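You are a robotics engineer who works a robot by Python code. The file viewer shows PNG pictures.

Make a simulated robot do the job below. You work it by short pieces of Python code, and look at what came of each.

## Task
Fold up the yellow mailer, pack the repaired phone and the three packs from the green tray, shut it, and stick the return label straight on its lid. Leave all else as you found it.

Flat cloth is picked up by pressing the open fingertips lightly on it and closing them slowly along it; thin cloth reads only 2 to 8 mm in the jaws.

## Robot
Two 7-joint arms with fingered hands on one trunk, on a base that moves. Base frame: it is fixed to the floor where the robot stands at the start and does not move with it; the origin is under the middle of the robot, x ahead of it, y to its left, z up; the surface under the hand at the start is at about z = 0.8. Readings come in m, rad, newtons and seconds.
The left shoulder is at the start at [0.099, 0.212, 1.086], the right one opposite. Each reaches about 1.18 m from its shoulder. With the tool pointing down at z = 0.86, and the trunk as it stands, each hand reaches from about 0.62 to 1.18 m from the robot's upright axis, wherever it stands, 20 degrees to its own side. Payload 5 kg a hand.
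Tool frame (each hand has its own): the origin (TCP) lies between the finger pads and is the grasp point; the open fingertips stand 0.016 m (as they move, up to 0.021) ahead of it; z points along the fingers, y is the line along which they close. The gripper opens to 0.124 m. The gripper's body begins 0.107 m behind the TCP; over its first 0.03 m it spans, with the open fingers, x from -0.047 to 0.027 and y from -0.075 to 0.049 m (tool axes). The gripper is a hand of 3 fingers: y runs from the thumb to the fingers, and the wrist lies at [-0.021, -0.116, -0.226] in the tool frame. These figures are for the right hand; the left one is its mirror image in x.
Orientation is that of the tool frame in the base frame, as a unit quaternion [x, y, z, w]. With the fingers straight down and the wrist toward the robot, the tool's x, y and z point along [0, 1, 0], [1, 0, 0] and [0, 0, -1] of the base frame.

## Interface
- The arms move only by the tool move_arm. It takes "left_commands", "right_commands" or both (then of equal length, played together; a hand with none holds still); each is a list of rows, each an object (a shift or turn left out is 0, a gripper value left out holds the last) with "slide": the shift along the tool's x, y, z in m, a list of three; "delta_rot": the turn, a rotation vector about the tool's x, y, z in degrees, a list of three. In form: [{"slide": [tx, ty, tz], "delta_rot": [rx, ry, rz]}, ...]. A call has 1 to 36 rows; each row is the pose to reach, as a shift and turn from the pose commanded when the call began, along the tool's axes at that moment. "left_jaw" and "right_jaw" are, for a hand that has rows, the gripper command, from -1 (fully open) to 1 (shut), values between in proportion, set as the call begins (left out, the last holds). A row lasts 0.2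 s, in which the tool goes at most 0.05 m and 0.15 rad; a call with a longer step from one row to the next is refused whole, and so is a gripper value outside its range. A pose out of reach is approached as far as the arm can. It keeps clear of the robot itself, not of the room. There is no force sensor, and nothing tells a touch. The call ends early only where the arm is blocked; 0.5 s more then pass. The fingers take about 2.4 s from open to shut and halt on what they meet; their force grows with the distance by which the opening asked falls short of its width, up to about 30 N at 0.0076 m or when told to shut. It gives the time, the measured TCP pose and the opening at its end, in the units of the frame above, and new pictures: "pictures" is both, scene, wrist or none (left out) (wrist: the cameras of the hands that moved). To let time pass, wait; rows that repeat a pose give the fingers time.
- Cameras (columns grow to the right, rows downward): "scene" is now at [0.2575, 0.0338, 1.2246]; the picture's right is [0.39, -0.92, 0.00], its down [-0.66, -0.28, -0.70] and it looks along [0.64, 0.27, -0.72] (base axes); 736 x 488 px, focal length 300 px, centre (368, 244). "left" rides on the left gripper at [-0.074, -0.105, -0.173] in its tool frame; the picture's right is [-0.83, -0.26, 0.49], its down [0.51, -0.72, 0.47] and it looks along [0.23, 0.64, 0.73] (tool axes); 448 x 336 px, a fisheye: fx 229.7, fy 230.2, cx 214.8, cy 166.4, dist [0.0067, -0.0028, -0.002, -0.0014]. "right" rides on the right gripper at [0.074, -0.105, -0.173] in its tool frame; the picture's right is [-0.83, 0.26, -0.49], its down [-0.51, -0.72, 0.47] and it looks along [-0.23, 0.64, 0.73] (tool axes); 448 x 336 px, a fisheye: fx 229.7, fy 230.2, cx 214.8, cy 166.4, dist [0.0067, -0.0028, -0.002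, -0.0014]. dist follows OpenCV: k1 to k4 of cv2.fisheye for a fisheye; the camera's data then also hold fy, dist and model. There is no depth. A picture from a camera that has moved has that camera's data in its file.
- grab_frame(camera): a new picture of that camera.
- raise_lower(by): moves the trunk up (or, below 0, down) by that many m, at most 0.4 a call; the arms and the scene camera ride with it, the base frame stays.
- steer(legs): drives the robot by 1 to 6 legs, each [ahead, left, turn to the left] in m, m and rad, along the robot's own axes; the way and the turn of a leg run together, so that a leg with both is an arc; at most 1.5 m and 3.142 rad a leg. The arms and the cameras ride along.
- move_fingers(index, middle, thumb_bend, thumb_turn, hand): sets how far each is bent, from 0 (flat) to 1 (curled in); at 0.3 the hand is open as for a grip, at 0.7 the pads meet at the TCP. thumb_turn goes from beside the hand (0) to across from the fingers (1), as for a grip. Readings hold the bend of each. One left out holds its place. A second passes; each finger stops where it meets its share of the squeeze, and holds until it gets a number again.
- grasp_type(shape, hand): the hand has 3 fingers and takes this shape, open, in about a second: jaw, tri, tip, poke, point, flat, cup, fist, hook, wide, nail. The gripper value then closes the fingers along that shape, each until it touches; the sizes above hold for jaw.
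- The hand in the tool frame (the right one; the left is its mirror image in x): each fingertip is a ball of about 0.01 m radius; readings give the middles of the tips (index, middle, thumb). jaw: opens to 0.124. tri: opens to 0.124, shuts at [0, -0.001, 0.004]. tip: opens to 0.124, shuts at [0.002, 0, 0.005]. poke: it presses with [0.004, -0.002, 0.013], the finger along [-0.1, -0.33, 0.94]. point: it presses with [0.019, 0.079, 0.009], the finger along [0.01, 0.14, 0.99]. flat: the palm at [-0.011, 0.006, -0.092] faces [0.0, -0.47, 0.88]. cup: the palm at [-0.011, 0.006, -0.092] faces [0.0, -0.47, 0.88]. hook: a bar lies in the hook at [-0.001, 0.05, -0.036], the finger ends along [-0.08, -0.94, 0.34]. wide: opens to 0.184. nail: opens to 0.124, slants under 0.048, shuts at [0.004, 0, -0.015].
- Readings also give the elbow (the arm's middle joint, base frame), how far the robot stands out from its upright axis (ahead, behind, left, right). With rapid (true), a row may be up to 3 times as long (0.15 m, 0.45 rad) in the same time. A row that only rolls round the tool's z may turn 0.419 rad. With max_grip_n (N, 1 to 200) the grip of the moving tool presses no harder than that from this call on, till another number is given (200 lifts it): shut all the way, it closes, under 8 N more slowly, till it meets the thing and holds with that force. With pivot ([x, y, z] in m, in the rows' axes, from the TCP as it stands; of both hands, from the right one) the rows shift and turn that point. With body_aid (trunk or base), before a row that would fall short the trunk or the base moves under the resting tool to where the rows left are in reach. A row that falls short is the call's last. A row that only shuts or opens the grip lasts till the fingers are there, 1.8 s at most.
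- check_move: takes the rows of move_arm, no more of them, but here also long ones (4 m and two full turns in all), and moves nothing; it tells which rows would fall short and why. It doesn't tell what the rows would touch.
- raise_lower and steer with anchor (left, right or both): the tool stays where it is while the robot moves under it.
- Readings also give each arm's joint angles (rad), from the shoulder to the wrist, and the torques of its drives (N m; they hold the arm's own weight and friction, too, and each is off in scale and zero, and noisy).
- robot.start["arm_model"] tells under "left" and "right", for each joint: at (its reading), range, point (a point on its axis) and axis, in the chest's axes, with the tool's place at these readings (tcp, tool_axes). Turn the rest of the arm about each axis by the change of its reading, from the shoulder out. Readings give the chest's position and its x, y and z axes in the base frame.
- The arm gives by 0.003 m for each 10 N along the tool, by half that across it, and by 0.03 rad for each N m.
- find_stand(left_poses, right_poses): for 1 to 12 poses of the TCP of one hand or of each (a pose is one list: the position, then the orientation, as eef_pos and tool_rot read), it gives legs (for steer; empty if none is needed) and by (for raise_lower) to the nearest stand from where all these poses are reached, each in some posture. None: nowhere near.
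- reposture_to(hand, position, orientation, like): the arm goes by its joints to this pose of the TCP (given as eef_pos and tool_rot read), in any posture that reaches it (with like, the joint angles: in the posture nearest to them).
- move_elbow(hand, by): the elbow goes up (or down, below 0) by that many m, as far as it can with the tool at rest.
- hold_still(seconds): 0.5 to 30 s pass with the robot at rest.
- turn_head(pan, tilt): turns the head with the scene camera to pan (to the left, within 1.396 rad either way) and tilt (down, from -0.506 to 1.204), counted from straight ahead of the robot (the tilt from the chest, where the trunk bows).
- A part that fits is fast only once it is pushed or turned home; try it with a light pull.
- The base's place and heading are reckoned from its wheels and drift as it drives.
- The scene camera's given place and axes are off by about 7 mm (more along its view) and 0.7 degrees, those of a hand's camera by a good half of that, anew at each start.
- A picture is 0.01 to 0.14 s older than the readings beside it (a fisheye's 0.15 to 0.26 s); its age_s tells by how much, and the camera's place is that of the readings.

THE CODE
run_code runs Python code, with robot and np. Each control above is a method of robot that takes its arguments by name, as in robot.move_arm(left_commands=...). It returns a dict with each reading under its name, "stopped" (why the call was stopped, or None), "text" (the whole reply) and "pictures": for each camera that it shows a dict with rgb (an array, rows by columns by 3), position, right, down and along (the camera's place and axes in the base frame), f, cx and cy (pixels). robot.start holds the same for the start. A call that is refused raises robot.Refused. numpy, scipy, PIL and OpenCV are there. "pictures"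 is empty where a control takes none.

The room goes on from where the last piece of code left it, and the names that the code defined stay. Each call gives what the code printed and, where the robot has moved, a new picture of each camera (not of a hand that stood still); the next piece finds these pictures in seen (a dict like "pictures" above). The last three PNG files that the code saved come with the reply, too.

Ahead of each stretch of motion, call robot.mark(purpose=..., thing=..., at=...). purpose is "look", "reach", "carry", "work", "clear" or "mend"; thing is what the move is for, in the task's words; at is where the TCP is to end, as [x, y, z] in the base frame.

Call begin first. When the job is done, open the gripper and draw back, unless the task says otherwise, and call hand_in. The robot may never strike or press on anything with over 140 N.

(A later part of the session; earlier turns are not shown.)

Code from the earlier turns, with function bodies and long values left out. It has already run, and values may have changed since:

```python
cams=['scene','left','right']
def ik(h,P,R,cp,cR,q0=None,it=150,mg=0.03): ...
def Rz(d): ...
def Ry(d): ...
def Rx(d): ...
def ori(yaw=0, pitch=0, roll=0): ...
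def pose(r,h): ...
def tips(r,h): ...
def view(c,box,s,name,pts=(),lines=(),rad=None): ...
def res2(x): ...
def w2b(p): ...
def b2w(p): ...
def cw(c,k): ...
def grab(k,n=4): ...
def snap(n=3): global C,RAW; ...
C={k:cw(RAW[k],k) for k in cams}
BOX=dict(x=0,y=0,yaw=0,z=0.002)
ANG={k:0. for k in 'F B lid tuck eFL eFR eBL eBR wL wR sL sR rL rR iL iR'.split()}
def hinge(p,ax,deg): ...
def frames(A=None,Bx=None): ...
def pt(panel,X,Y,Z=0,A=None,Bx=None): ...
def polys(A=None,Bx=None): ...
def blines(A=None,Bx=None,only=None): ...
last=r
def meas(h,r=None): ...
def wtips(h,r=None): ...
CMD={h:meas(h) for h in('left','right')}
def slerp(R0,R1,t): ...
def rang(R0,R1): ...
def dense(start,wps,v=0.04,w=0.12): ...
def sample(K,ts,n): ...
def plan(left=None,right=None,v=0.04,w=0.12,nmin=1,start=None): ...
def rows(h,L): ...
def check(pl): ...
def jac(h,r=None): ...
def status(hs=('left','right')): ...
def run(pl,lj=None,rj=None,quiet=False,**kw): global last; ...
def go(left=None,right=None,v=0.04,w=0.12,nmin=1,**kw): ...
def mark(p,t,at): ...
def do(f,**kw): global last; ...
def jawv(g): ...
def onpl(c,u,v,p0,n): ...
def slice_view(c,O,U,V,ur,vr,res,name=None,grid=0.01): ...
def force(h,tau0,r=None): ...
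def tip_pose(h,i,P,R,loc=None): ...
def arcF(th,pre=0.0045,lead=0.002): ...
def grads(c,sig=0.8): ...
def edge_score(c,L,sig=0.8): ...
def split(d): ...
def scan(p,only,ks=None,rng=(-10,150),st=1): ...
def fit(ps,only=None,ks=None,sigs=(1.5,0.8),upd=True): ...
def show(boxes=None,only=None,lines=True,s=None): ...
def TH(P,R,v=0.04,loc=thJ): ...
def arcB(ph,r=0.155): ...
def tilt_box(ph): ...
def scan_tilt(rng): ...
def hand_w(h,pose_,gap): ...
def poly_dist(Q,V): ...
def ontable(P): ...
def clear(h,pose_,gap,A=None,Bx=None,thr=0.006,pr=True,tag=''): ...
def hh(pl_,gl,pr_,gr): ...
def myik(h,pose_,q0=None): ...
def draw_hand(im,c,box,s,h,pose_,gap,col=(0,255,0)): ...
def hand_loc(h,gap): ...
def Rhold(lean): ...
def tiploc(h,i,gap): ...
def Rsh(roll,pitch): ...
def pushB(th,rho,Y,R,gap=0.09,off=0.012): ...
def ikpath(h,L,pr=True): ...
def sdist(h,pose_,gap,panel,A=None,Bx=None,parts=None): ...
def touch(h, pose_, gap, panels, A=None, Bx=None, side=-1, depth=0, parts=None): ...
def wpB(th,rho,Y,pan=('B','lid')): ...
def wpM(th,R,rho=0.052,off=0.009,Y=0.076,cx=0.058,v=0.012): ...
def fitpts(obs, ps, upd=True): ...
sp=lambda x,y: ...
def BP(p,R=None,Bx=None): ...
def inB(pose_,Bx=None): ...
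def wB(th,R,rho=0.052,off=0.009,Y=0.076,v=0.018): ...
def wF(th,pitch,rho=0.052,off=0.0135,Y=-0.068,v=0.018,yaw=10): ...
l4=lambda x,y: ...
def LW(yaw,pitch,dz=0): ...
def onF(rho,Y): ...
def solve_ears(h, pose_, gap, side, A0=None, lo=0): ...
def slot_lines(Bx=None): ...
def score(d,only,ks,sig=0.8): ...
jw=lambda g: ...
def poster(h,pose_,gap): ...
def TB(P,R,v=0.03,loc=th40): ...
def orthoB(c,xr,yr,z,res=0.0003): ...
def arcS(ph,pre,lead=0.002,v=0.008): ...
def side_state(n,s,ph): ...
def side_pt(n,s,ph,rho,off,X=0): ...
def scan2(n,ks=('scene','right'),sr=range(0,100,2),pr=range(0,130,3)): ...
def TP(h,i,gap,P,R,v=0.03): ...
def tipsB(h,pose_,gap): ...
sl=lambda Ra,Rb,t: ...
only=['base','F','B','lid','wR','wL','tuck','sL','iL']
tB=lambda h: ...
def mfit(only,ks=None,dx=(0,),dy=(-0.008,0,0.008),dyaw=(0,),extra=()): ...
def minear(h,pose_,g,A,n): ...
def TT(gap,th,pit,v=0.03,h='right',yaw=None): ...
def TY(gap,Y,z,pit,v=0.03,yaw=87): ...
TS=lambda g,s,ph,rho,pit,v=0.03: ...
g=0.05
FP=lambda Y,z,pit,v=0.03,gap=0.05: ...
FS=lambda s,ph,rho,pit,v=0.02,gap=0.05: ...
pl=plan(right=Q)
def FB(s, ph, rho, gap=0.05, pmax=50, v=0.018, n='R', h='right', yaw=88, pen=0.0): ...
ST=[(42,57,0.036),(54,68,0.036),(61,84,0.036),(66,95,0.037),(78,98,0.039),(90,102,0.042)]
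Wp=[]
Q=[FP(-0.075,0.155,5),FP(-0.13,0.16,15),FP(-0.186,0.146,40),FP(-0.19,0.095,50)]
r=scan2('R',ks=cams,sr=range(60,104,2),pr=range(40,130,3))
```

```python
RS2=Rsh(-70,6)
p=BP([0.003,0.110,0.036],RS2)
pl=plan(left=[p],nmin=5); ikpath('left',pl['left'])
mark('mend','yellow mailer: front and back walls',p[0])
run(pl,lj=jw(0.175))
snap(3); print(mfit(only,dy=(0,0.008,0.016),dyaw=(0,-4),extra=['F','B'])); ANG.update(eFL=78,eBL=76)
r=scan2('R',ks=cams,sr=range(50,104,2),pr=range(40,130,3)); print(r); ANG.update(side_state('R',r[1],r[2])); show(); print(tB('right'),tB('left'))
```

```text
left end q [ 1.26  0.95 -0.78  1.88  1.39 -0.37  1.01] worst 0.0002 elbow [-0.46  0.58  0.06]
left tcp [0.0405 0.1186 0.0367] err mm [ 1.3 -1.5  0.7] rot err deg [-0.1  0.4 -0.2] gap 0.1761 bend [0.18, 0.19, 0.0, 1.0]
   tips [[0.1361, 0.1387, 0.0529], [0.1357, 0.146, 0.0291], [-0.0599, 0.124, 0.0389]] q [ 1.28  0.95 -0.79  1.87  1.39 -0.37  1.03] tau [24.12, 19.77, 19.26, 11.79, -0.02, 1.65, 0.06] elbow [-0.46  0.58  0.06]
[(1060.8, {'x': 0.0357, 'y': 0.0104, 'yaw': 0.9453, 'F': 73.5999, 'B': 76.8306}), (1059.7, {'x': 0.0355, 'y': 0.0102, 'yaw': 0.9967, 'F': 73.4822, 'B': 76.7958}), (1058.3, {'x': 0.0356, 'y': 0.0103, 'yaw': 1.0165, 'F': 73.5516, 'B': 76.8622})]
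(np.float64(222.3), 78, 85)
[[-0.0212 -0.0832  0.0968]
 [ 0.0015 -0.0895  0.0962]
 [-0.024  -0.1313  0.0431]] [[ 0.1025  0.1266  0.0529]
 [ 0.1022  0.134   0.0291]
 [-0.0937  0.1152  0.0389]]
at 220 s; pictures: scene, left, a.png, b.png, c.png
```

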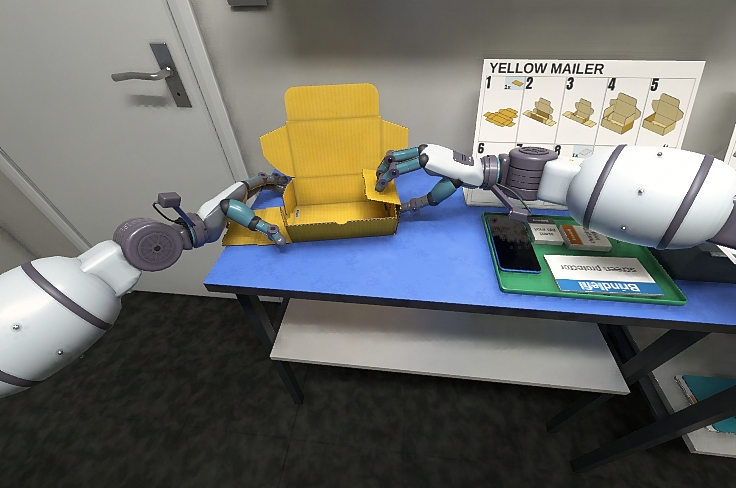

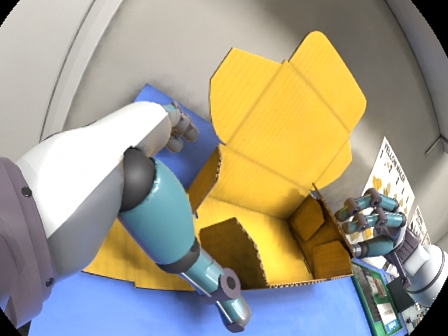

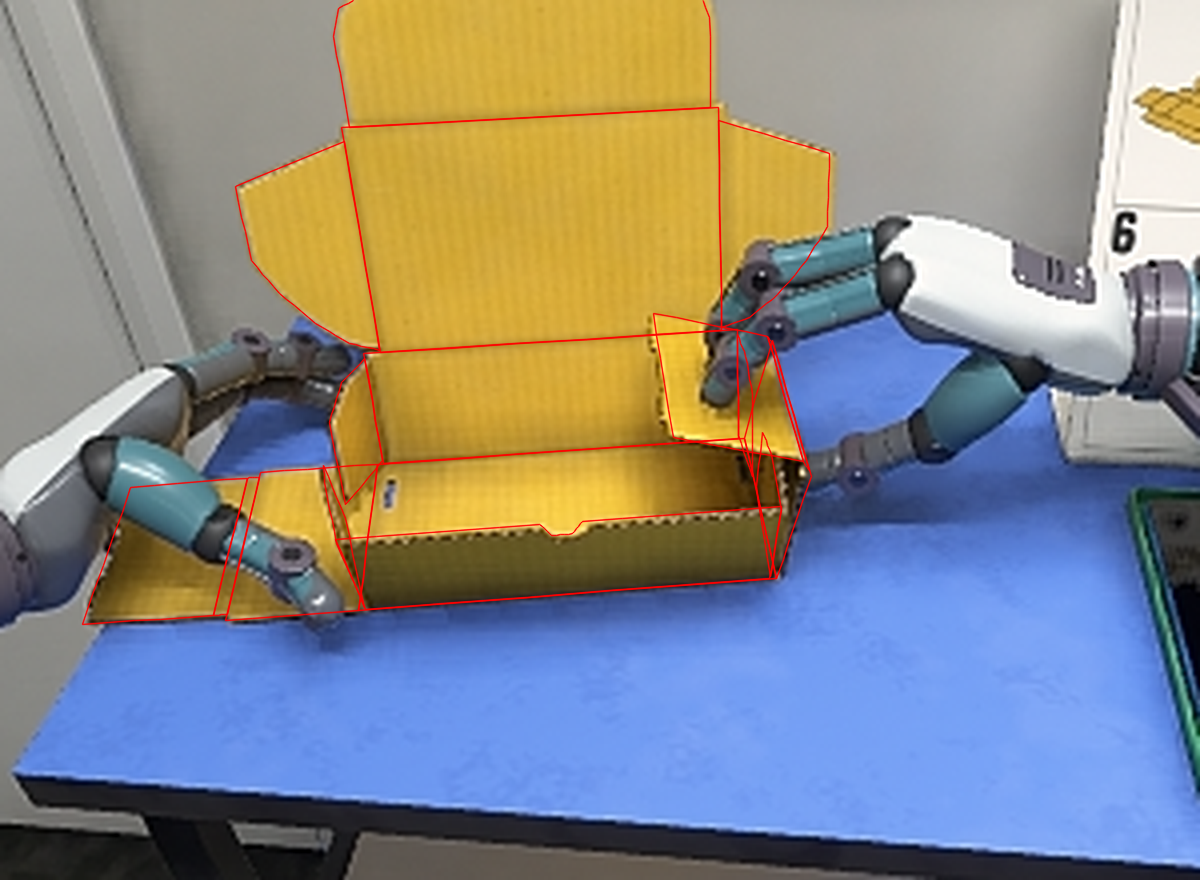

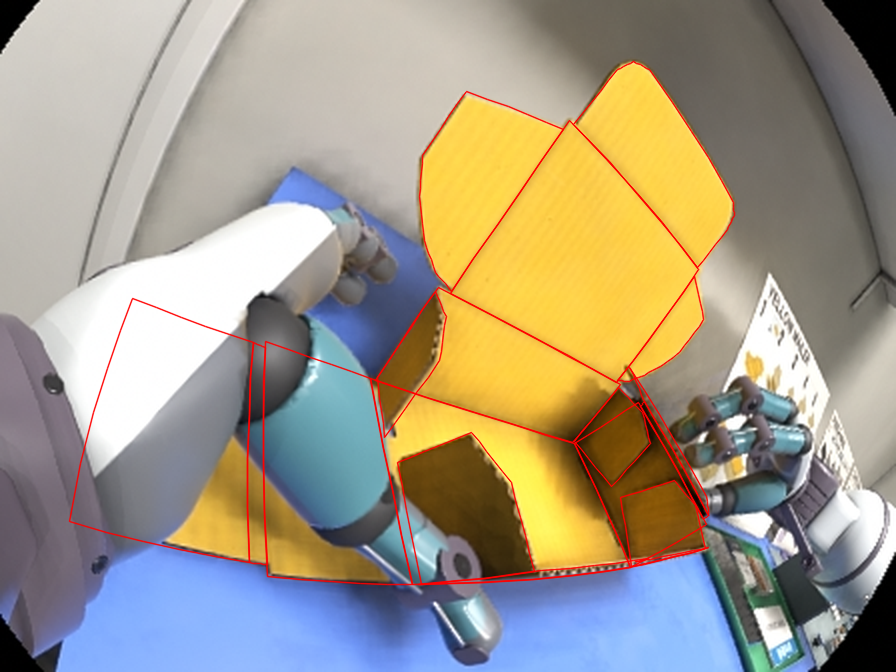

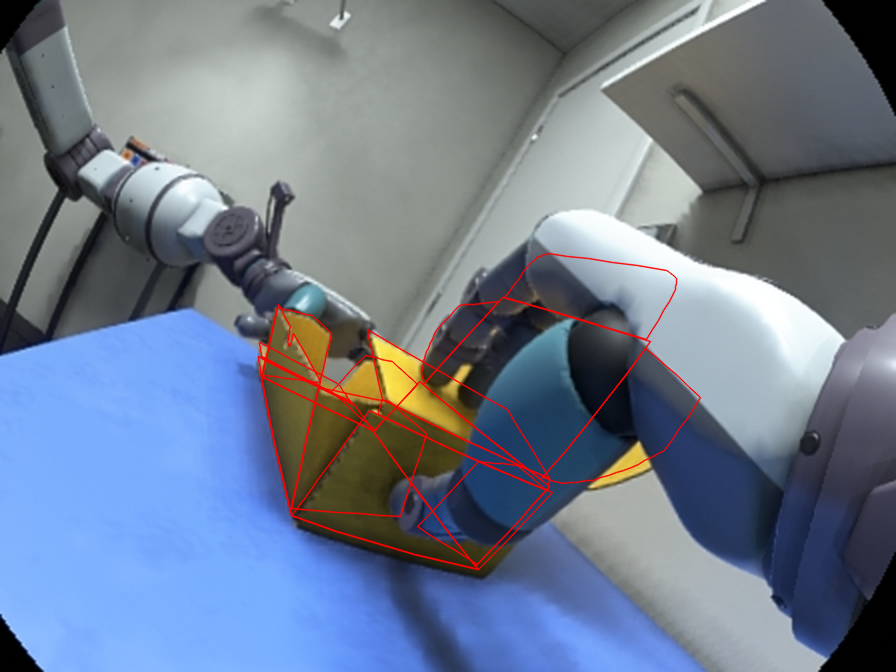

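```python
p=BP([0.002,0.085,0.036],RS2)
mark('mend','yellow mailer: front and back walls',p[0])
go(left=[(*p,0.013)],quiet=True)
run({'left':[p]*5},lj=jw(0.122),max_grip_n=12)
snap(3); ANG.update(F=88,B=90); print(mfit(only,dy=(-0.005,0),dyaw=(0,-3),extra=['F','B']))
r=scan2('R',ks=cams,sr=range(60,104,2),pr=range(40,130,3)); print(r); ANG.update(side_state('R',r[1],r[2])); show(); print(tB('right'),tB('left')); print(inB(CMD['left'])[0],inB(CMD['right'])[0])
```

```text
left tcp [0.0368 0.0946 0.0363] err mm [ 0.5 -0.8  0.3] rot err deg [-0.4  0.1  0.1] gap 0.1244 bend [0.34, 0.35, 0.38, 0.97]
   tips [[0.1024, 0.0949, 0.0438], [0.1013, 0.1018, 0.0225], [-0.0389, 0.086, 0.0344]] q [ 1.25  0.91 -0.77  1.91  1.19 -0.39  1.2 ] tau [23.54, 16.76, 17.58, 13.76, 0.14, 1.4, -0.12] elbow [-0.46  0.56  0.04]
[(1042.5, {'x': 0.0315, 'y': -0.0021, 'yaw': 1.9461, 'F': 94.7575, 'B': 90.0025}), (1042.3, {'x': 0.0314, 'y': -0.0019, 'yaw': 1.6935, 'F': 94.9659, 'B': 89.9702}), (1042.0, {'x': 0.0317, 'y': -0.002, 'yaw': 1.7976, 'F': 94.6216, 'B': 90.104})]
(np.float64(227.8), 88, 76)
[[-0.019  -0.0691  0.0967]
 [ 0.0035 -0.0758  0.0961]
 [-0.0229 -0.118   0.0418]] [[ 0.0741  0.0945  0.0438]
 [ 0.0733  0.1015  0.0225]
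 [-0.0674  0.0904  0.0344]]
[0.0081 0.0973 0.036 ] [-0.019  -0.0968  0.0721]
at 223 s; pictures: scene, left, a.png, b.png, c.png
```

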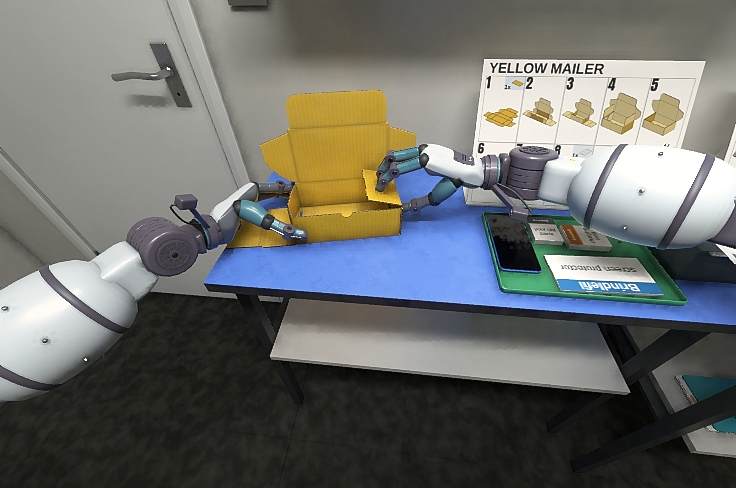

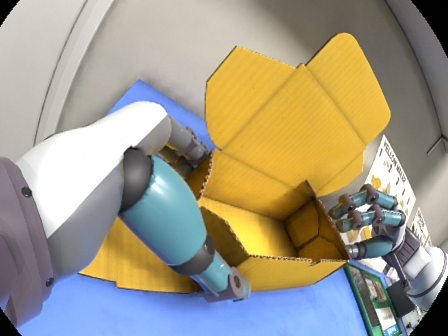

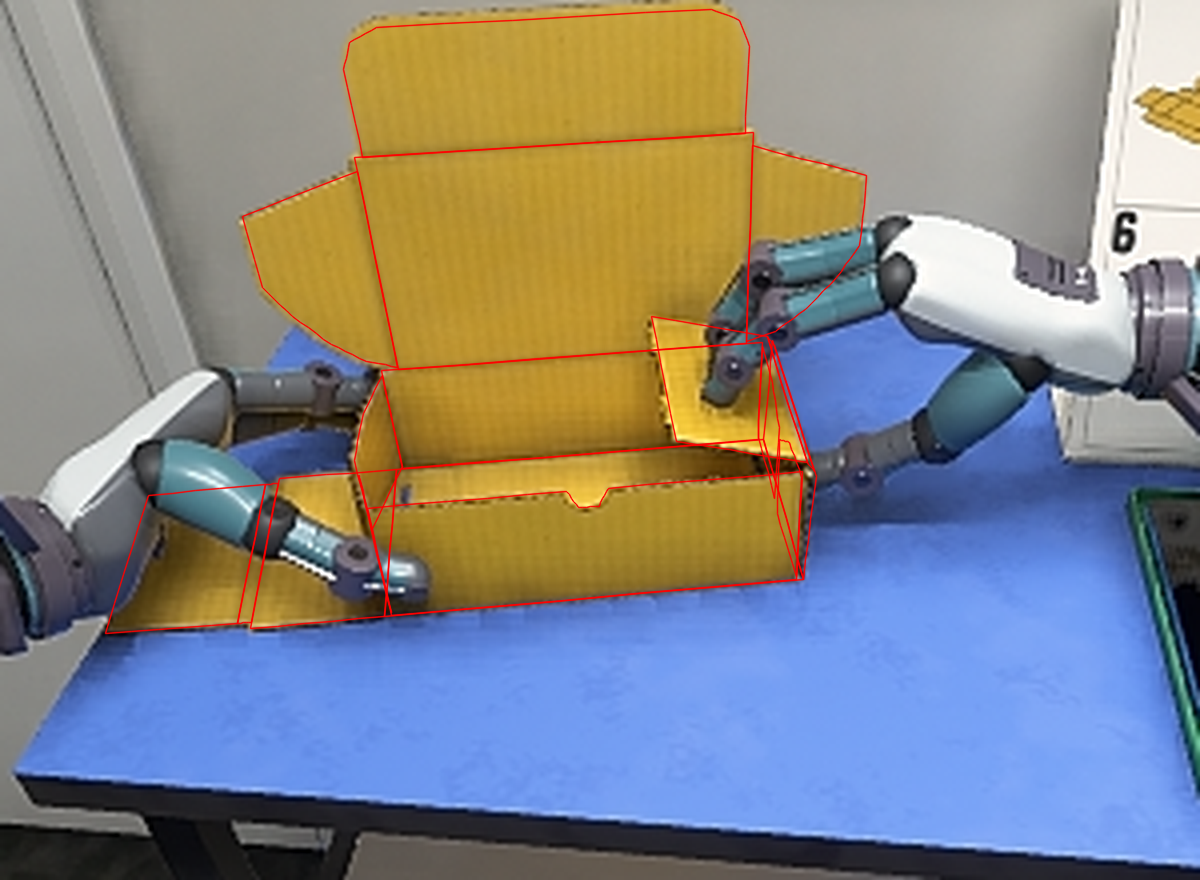

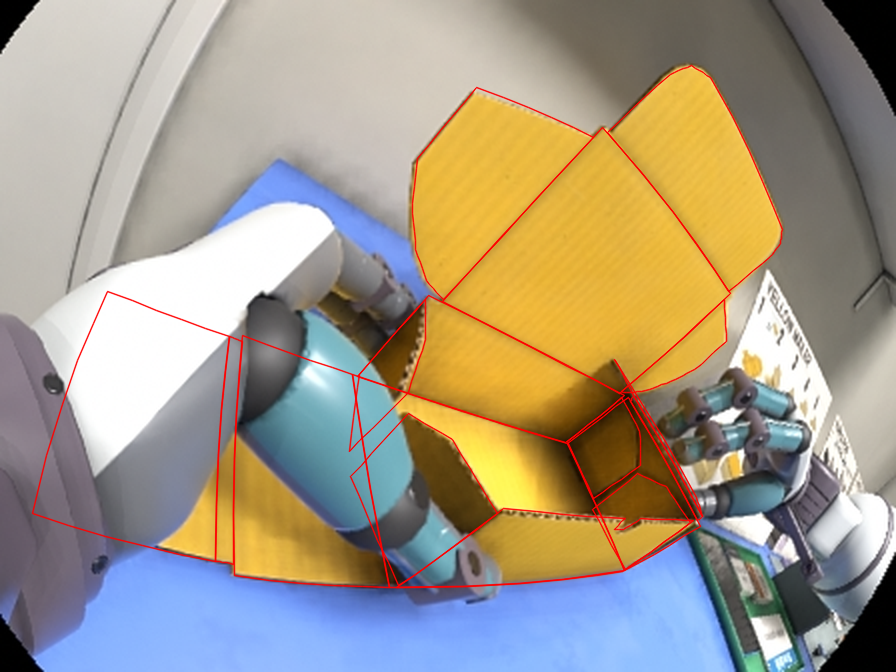

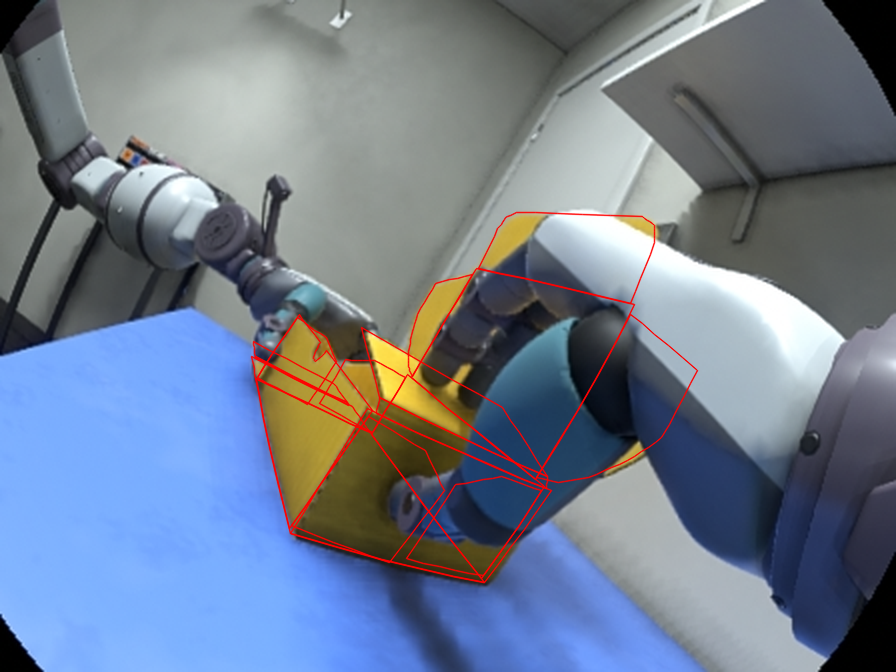

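```python
ST=[(90,88,0.042),(90,104,0.043),(90,120,0.046),(90,134,0.049)]
Wp=[]
for st,yv in zip(ST,(80,85,88,88)):
    p,pit,d=FB(*st,yaw=yv,v=0.012); p=(p[0]+Rz(BOX['yaw'])@[-0.004,0,0],p[1],p[2]); Wp.append(p); print(st,pit,d,tipsB('right',p,0.05).tolist())
pl=plan(right=Wp); n=len(pl['right']); ikpath('right',pl['right']); check(pl)
mark('work','yellow mailer: right inner wall',Wp[-1][0])
run({'left':[CMD['left']]*1},lj=jw(0.1275),quiet=True)
snap(2); print(fit(['x','y','yaw','F','B'],only), last['left_finger_gap'])
if ANG['F']<93 and ANG['B']<93 and min(ANG['F'],ANG['B'])>85: run(pl)
snap(3); print(fit(['x','y','yaw','F','B'],only))
r=scan2('R',ks=cams,sr=range(76,104,2),pr=range(60,160,3)); print(r); ANG.update(side_state('R',r[1],r[2])); show(); print(tB('right'),tB('left'))
```

```text
(90, 88, 0.042) 33.5 0.0133 [[-0.0158, -0.0613, 0.091], [0.0078, -0.0655, 0.091], [-0.0184, -0.1218, 0.0537]]
(90, 104, 0.043) 28.5 0.0134 [[-0.016, -0.0584, 0.0783], [0.008, -0.0605, 0.0783], [-0.0135, -0.1219, 0.0464]]
(90, 120, 0.046) 25.5 0.0134 [[-0.016, -0.0571, 0.064], [0.008, -0.0579, 0.064], [-0.0103, -0.1219, 0.0354]]
(90, 134, 0.049) 28.5 0.0134 [[-0.016, -0.0587, 0.0506], [0.008, -0.0595, 0.0506], [-0.0102, -0.1219, 0.0187]]
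right end q [ 2.22  0.86 -1.83  1.55 -0.34  0.83  1.63] worst 0.0001 elbow [-0.3  -0.56  0.28]
every row is in reach
right fingertips at the last pose, as now bent (base frame): [[0.689, 0.482, 0.851], [0.711, 0.492, 0.851], [0.722, 0.426, 0.818]]
{'x': 0.0308, 'y': -0.0014, 'yaw': 2.31, 'F': 94.2895, 'B': 89.822} 0.1271
{'x': 0.0309, 'y': -0.0008, 'yaw': 2.2288, 'F': 94.2371, 'B': 89.7408}
(np.float64(218.8), 88, 78)
[[-0.0188 -0.0703  0.0966]
 [ 0.0021 -0.076   0.0962]
 [-0.0237 -0.1181  0.0428]] [[ 0.0776  0.0931  0.0431]
 [ 0.075   0.1007  0.0204]
 [-0.069   0.0905  0.0342]]
at 224 s; pictures: scene, a.png, b.png, c.png
```

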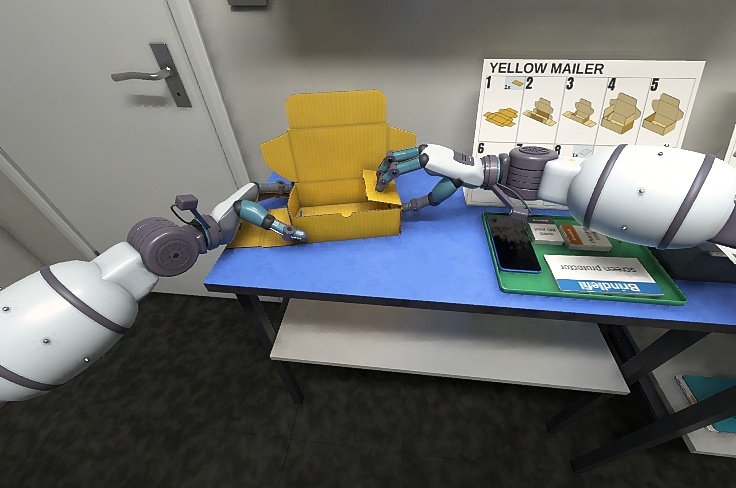

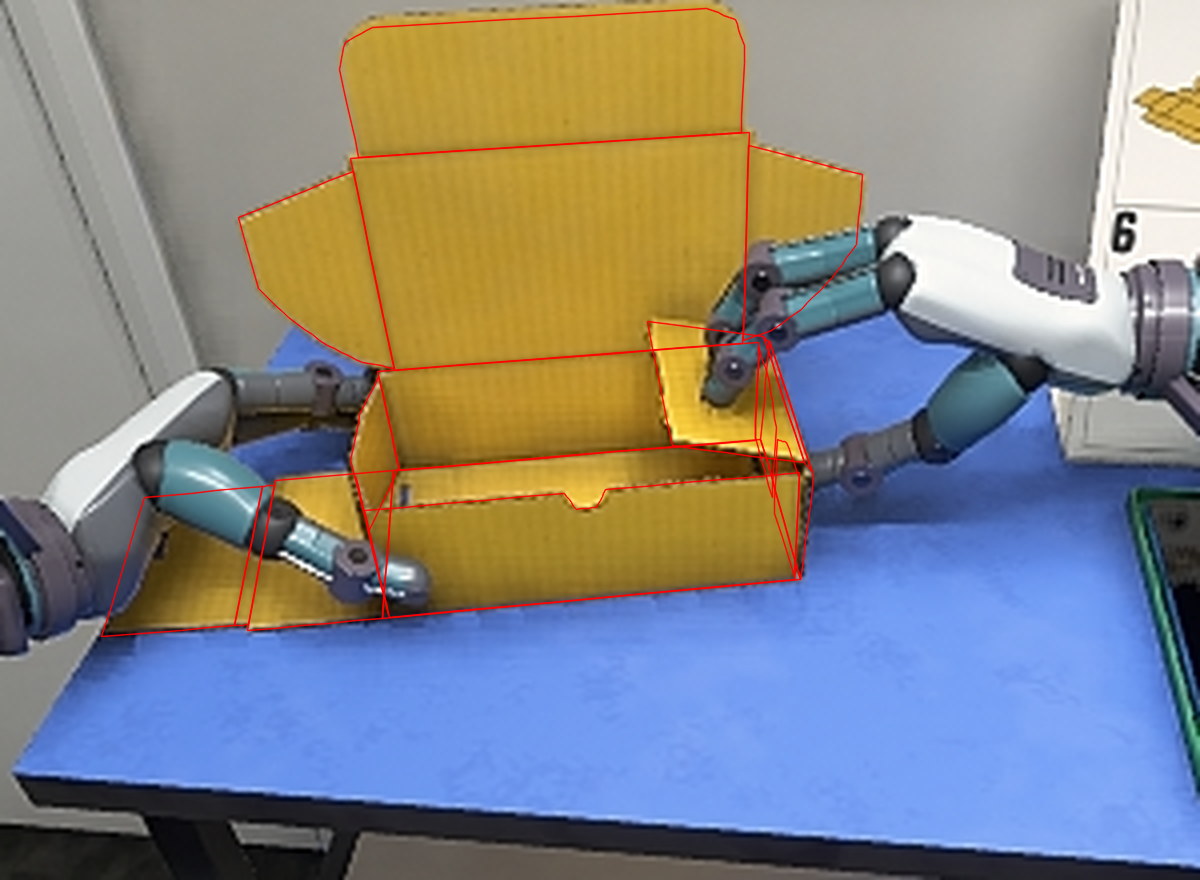

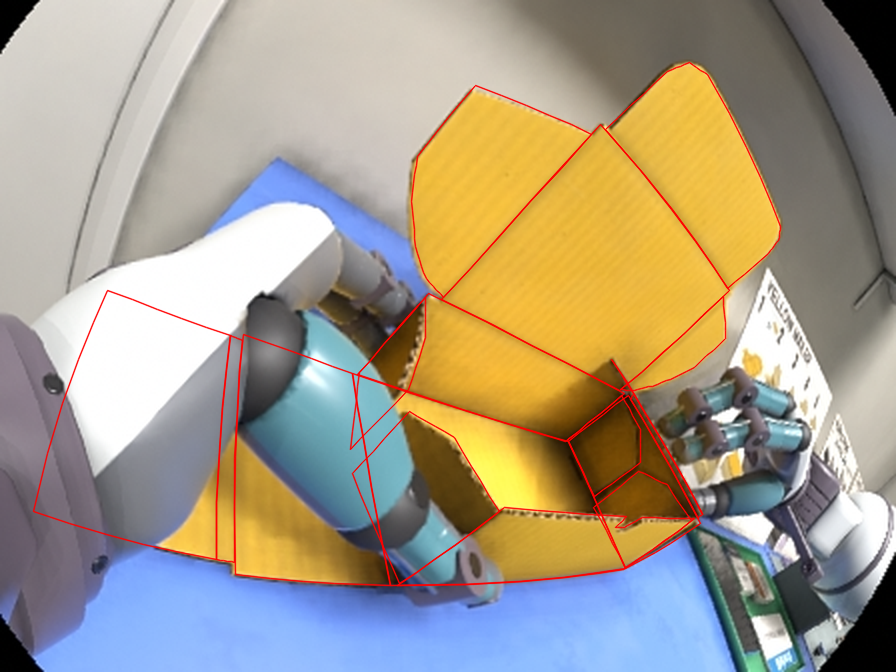

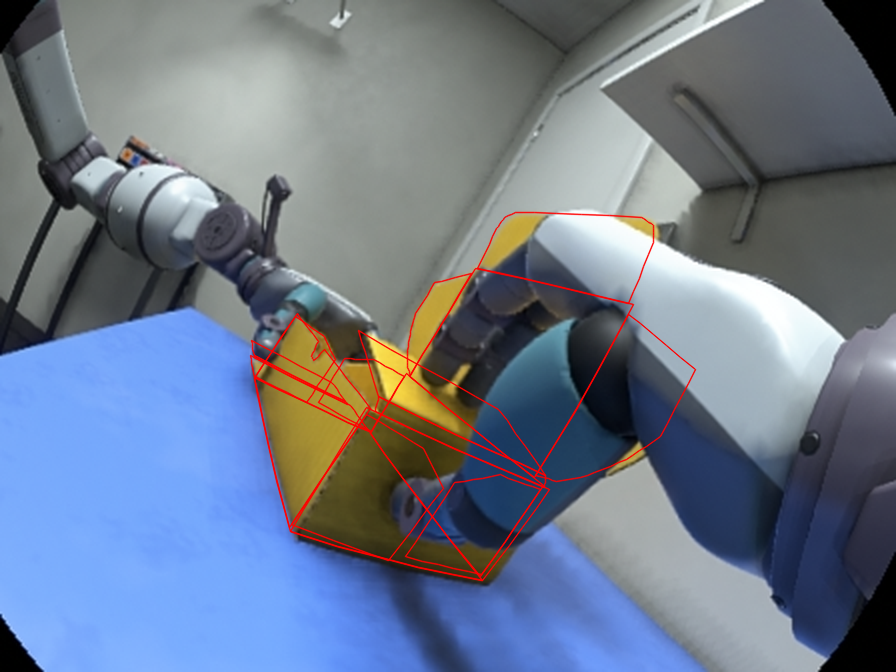

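```python
snap(8)
view(C['right'],(140,150,240,250),11,'a.png'); view(C['scene'],(360,175,420,235),18,'b.png'); view(C['left'],(270,210,370,290),11,'c.png')
```

```text
at 224 s; pictures: a.png, b.png, c.png
```

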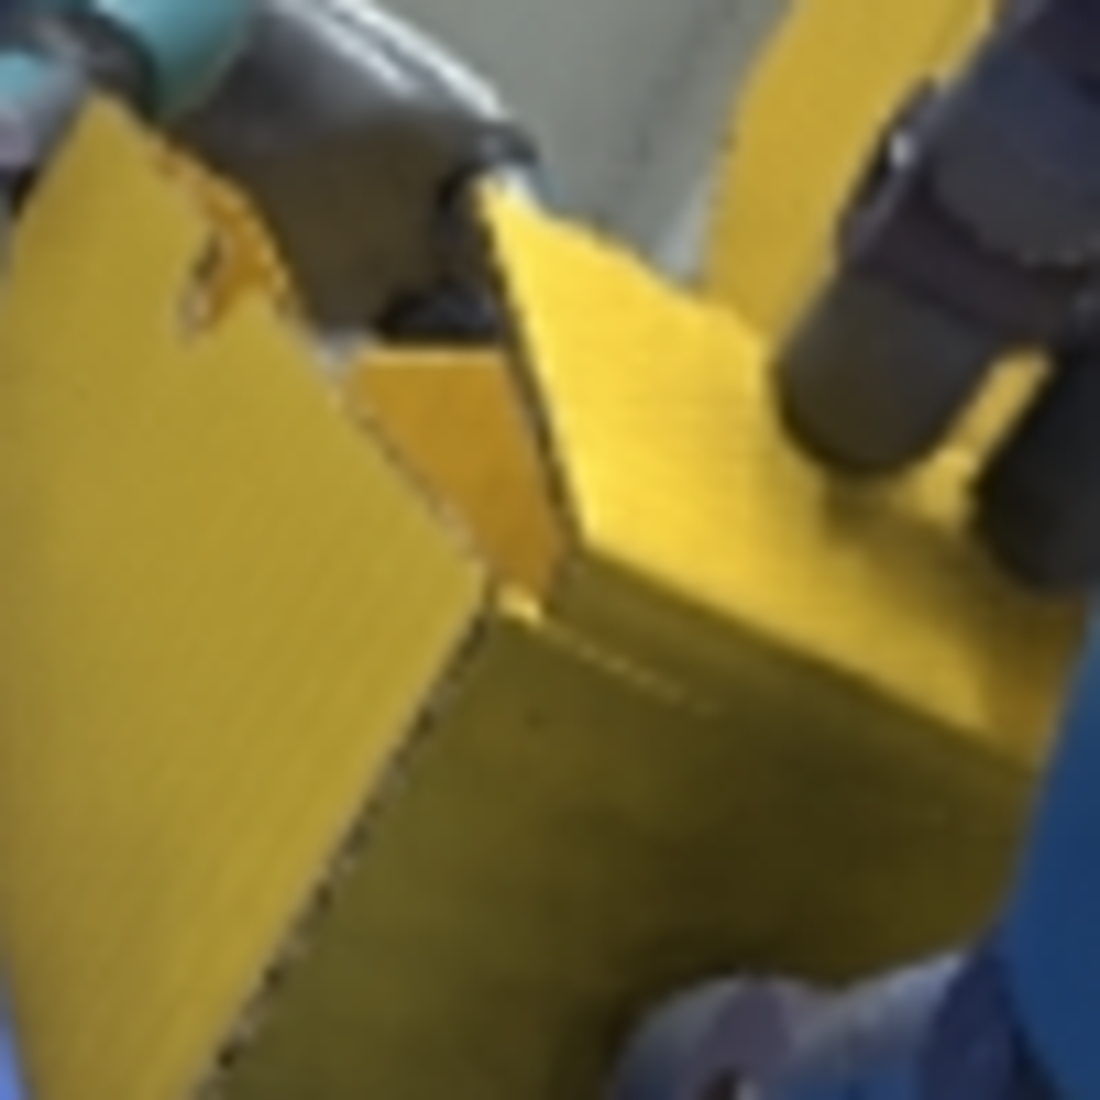

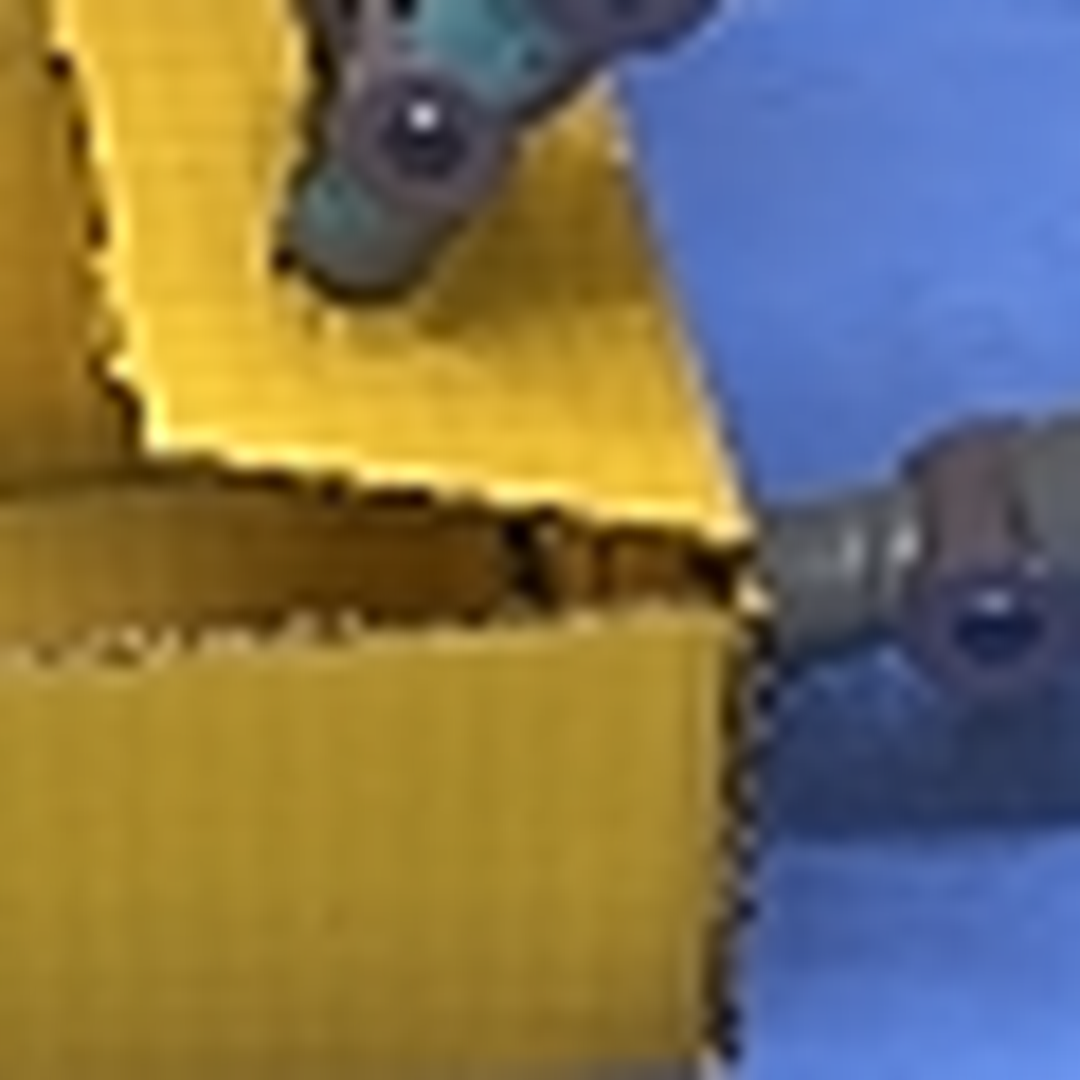

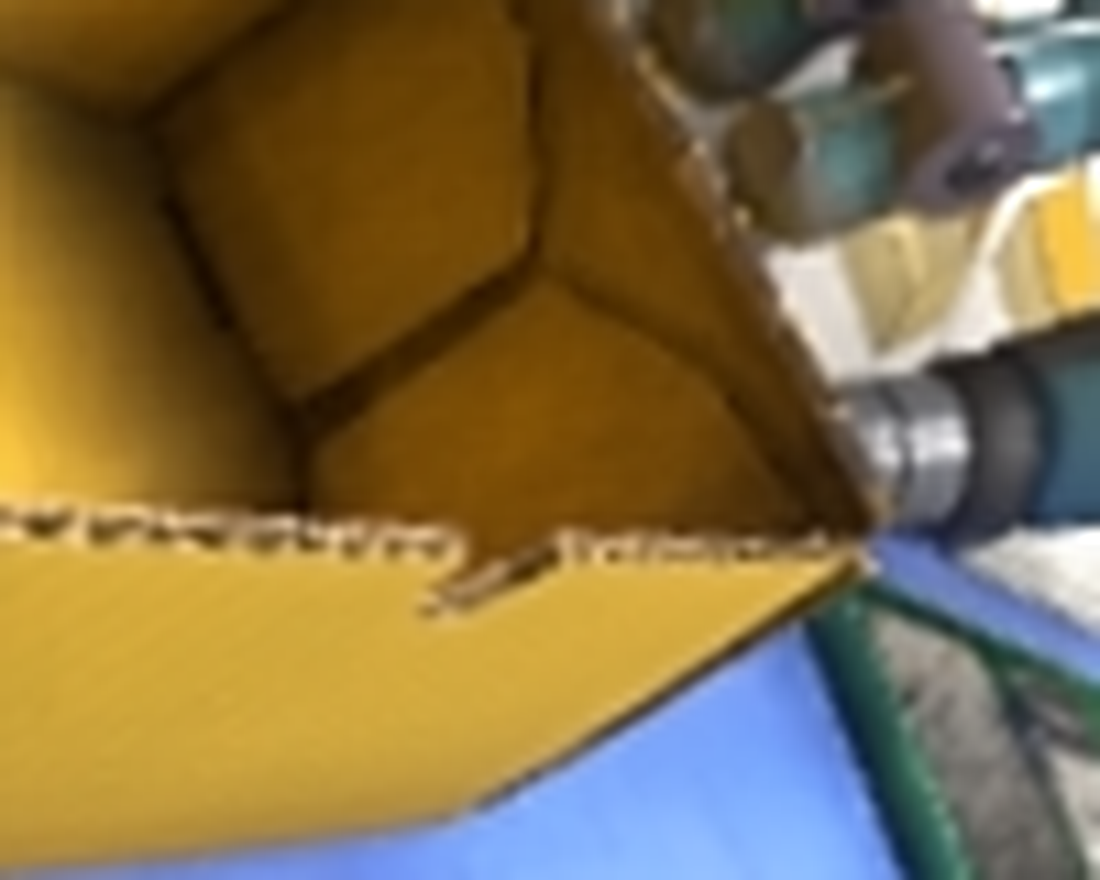

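```python
BOX.update(x=0.031,y=-0.001,yaw=2.2)
sh=lambda p,dx=-0.004:(p[0]+Rz(BOX['yaw'])@[dx,0,0],*p[1:])
Wp=[sh(FB(*st,yaw=yv,v=0.012)[0]) for st,yv in zip([(90,88,0.042),(90,104,0.043),(90,119,0.046)],(80,85,88))]
mark('work','yellow mailer: right inner wall',Wp[-1][0])
go(right=Wp)
err=lambda h:(meas(h)[0]-CMD[h][0])
if abs(err('right')[2])<0.003:
    p2=sh(FP(-0.0755,0.049,16,gap=0.028)); print(tipsB('right',p2,0.028).tolist())
    pl=plan(right=[p2[:2]],nmin=3); pl['right']+=[p2[:2]]
    run(pl,rj=jw(0.028),max_grip_n=25)
snap(6); print(fit(['x','y','yaw','F','B'],only)); print(tB('right'))
view(C['right'],(130,110,290,270),7,'a.png'); view(C['scene'],(345,170,425,245),14,'b.png'); view(C['left'],(260,160,380,290),9,'c.png')
```

```text
right tcp [ 0.0268 -0.0925  0.0552] err mm [1.5 0.1 0.8] rot err deg [ 0.   0.1 -0.2] gap 0.0503 bend [0.54, 0.54, 0.54, 1.0]
   tips [[0.019, -0.0581, 0.0657], [0.0407, -0.0584, 0.0654], [0.0263, -0.1238, 0.037]] q [ 2.29  0.84 -1.87  1.56 -0.39  0.84  1.7 ] tau [41.81, -0.36, 18.26, -1.06, 1.26, -0.16, 0.04] elbow [-0.3  -0.55  0.31]
[[-0.016, -0.0751, 0.049], [0.008, -0.0759, 0.049], [-0.0096, -0.1226, 0.0375]]
right tcp [ 0.0285 -0.1032  0.047 ] err mm [ 2.5 -1.9 -0.1] rot err deg [-0.1  0.2 -0. ] gap 0.0352 bend [0.59, 0.59, 0.59, 1.0]
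   tips [[0.0214, -0.0776, 0.0491], [0.0433, -0.0766, 0.0501], [0.0283, -0.1254, 0.0376]] q [ 2.39  0.8  -1.97  1.57 -0.51  0.83  1.82] tau [42.86, -0.82, 18.39, -2.74, 1.2, -0.34, -0.21] elbow [-0.29 -0.54  0.34]
{'x': 0.0301, 'y': -0.0006, 'yaw': 1.5053, 'F': 94.9801, 'B': 90.528}
[[-0.0107 -0.0767  0.0491]
 [ 0.0112 -0.0764  0.0501]
 [-0.0051 -0.1247  0.0376]]
at 228 s; pictures: scene, right, a.png, b.png, c.png
```

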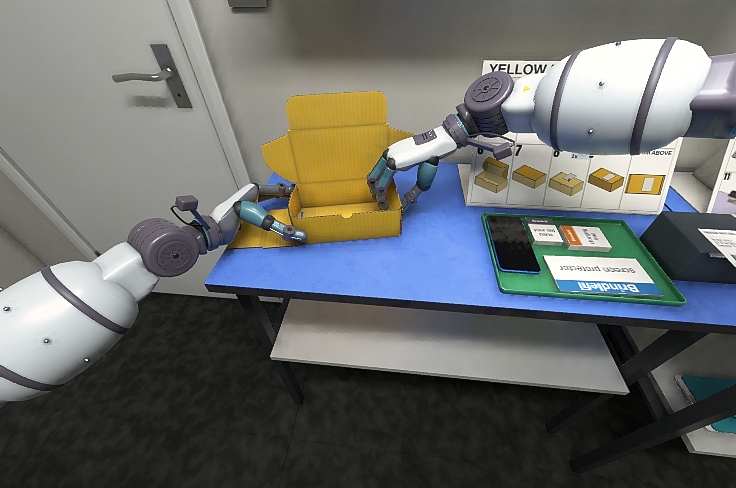

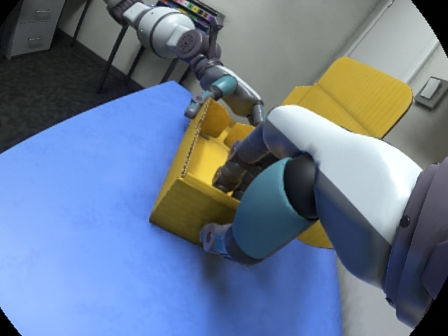

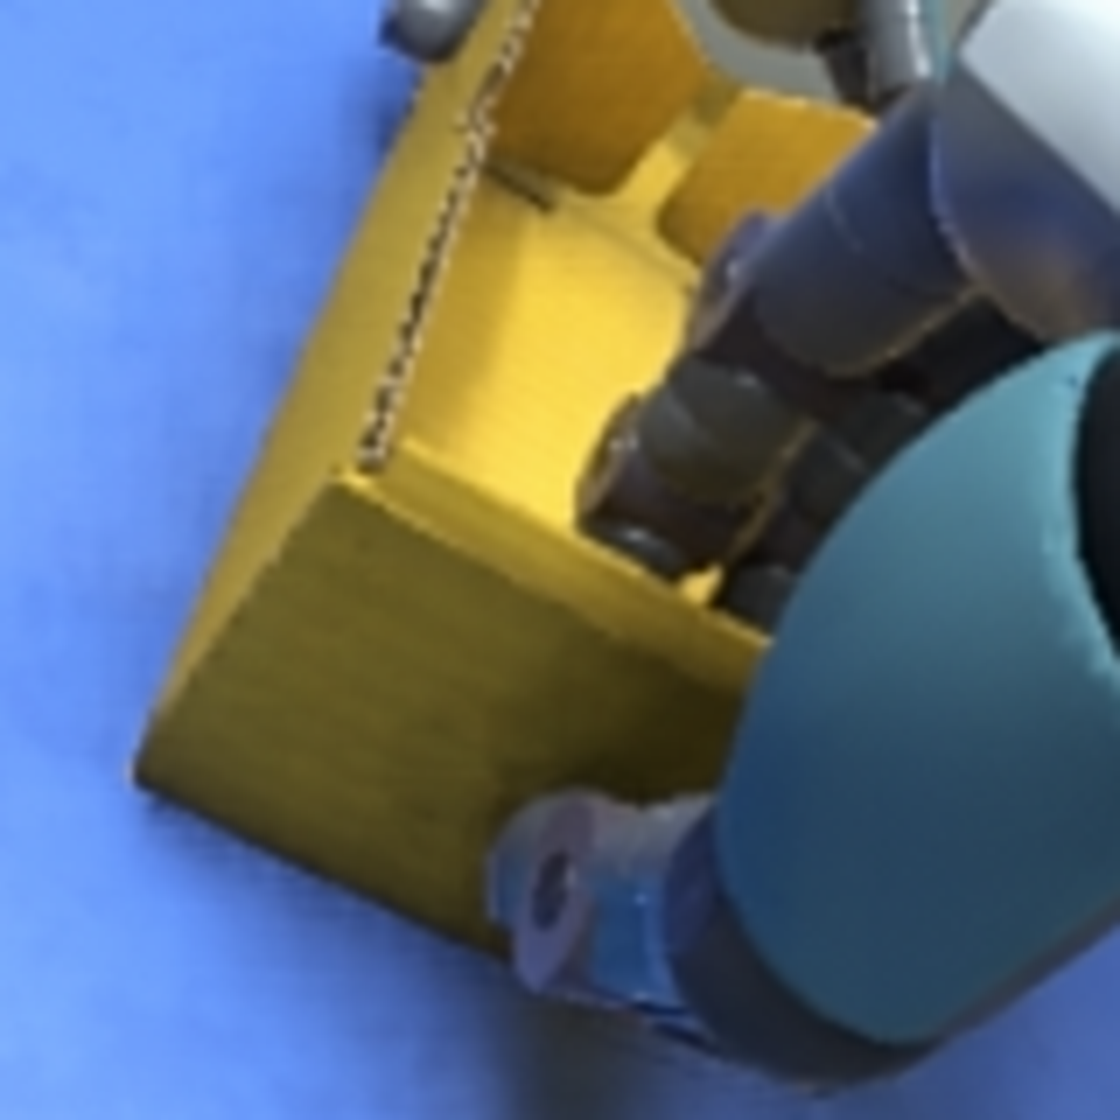

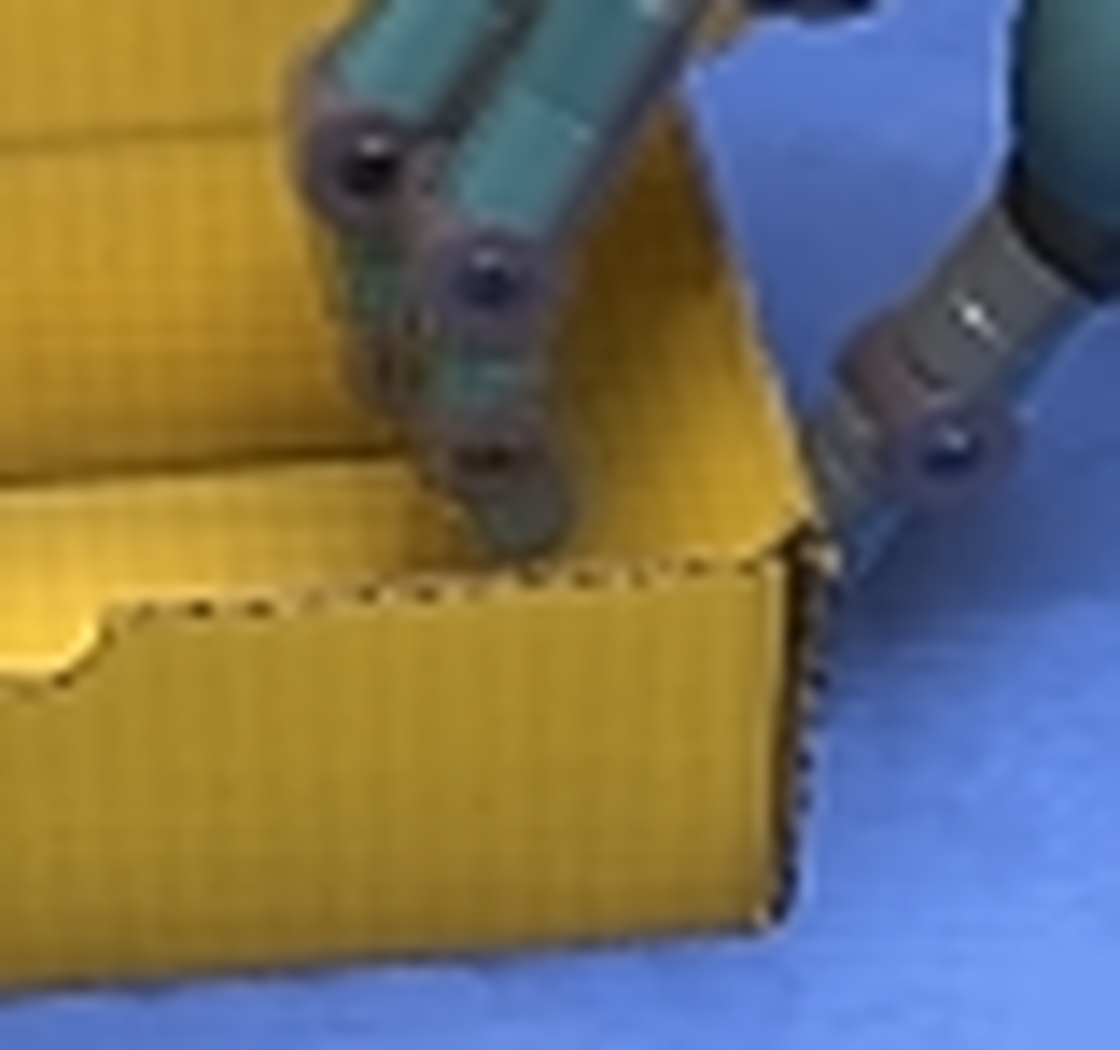

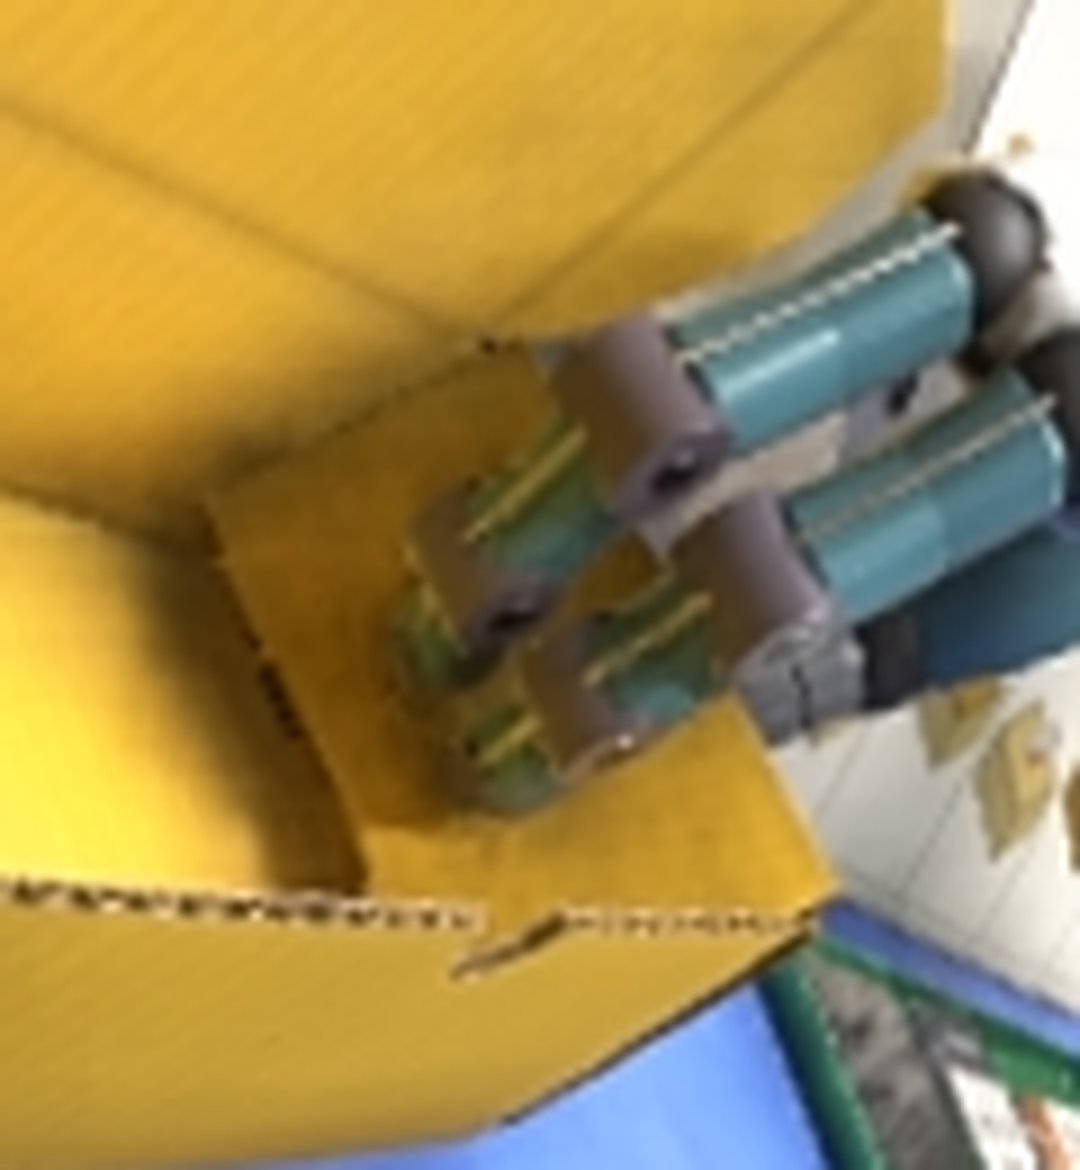

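```python
p3=sh(FP(-0.0885,0.036,14,gap=0.011)); print(tipsB('right',p3,0.011).tolist())
mark('work','yellow mailer: right inner wall tabs',p3[0])
pl=plan(right=[p3[:2]],nmin=3); pl['right']+=[p3[:2]]*3
run(pl,rj=1,max_grip_n=28)
snap(8); S_pinch={k:dict(C[k]) for k in cams}; print(tB('right')); tau0=last['right_joint torques']
view(C['right'],(140,120,260,240),9,'a.png'); view(C['scene'],(365,180,425,245),16,'b.png'); view(C['left'],(270,180,370,280),11,'c.png')
```

```text
[[-0.016, -0.0881, 0.036], [0.008, -0.0889, 0.036], [-0.0091, -0.1195, 0.0303]]
right tcp [ 0.0261 -0.108   0.0404] err mm [ 1.8 -2.3  3.4] rot err deg [ 0.  -0.2  0.1] gap 0.0184 bend [0.66, 0.65, 0.65, 1.0]
   tips [[0.0179, -0.0903, 0.0411], [0.0412, -0.0901, 0.0411], [0.0256, -0.1205, 0.0363]] q [ 2.4   0.8  -1.99  1.58 -0.54  0.82  1.85] tau [37.21, -4.0, 14.51, -0.34, 0.62, 0.35, -0.02] elbow [-0.29 -0.53  0.35]
[[-0.0146 -0.0893  0.0411]
 [ 0.0087 -0.0898  0.0411]
 [-0.0077 -0.1197  0.0363]]
at 230 s; pictures: scene, right, a.png, b.png, c.png
```

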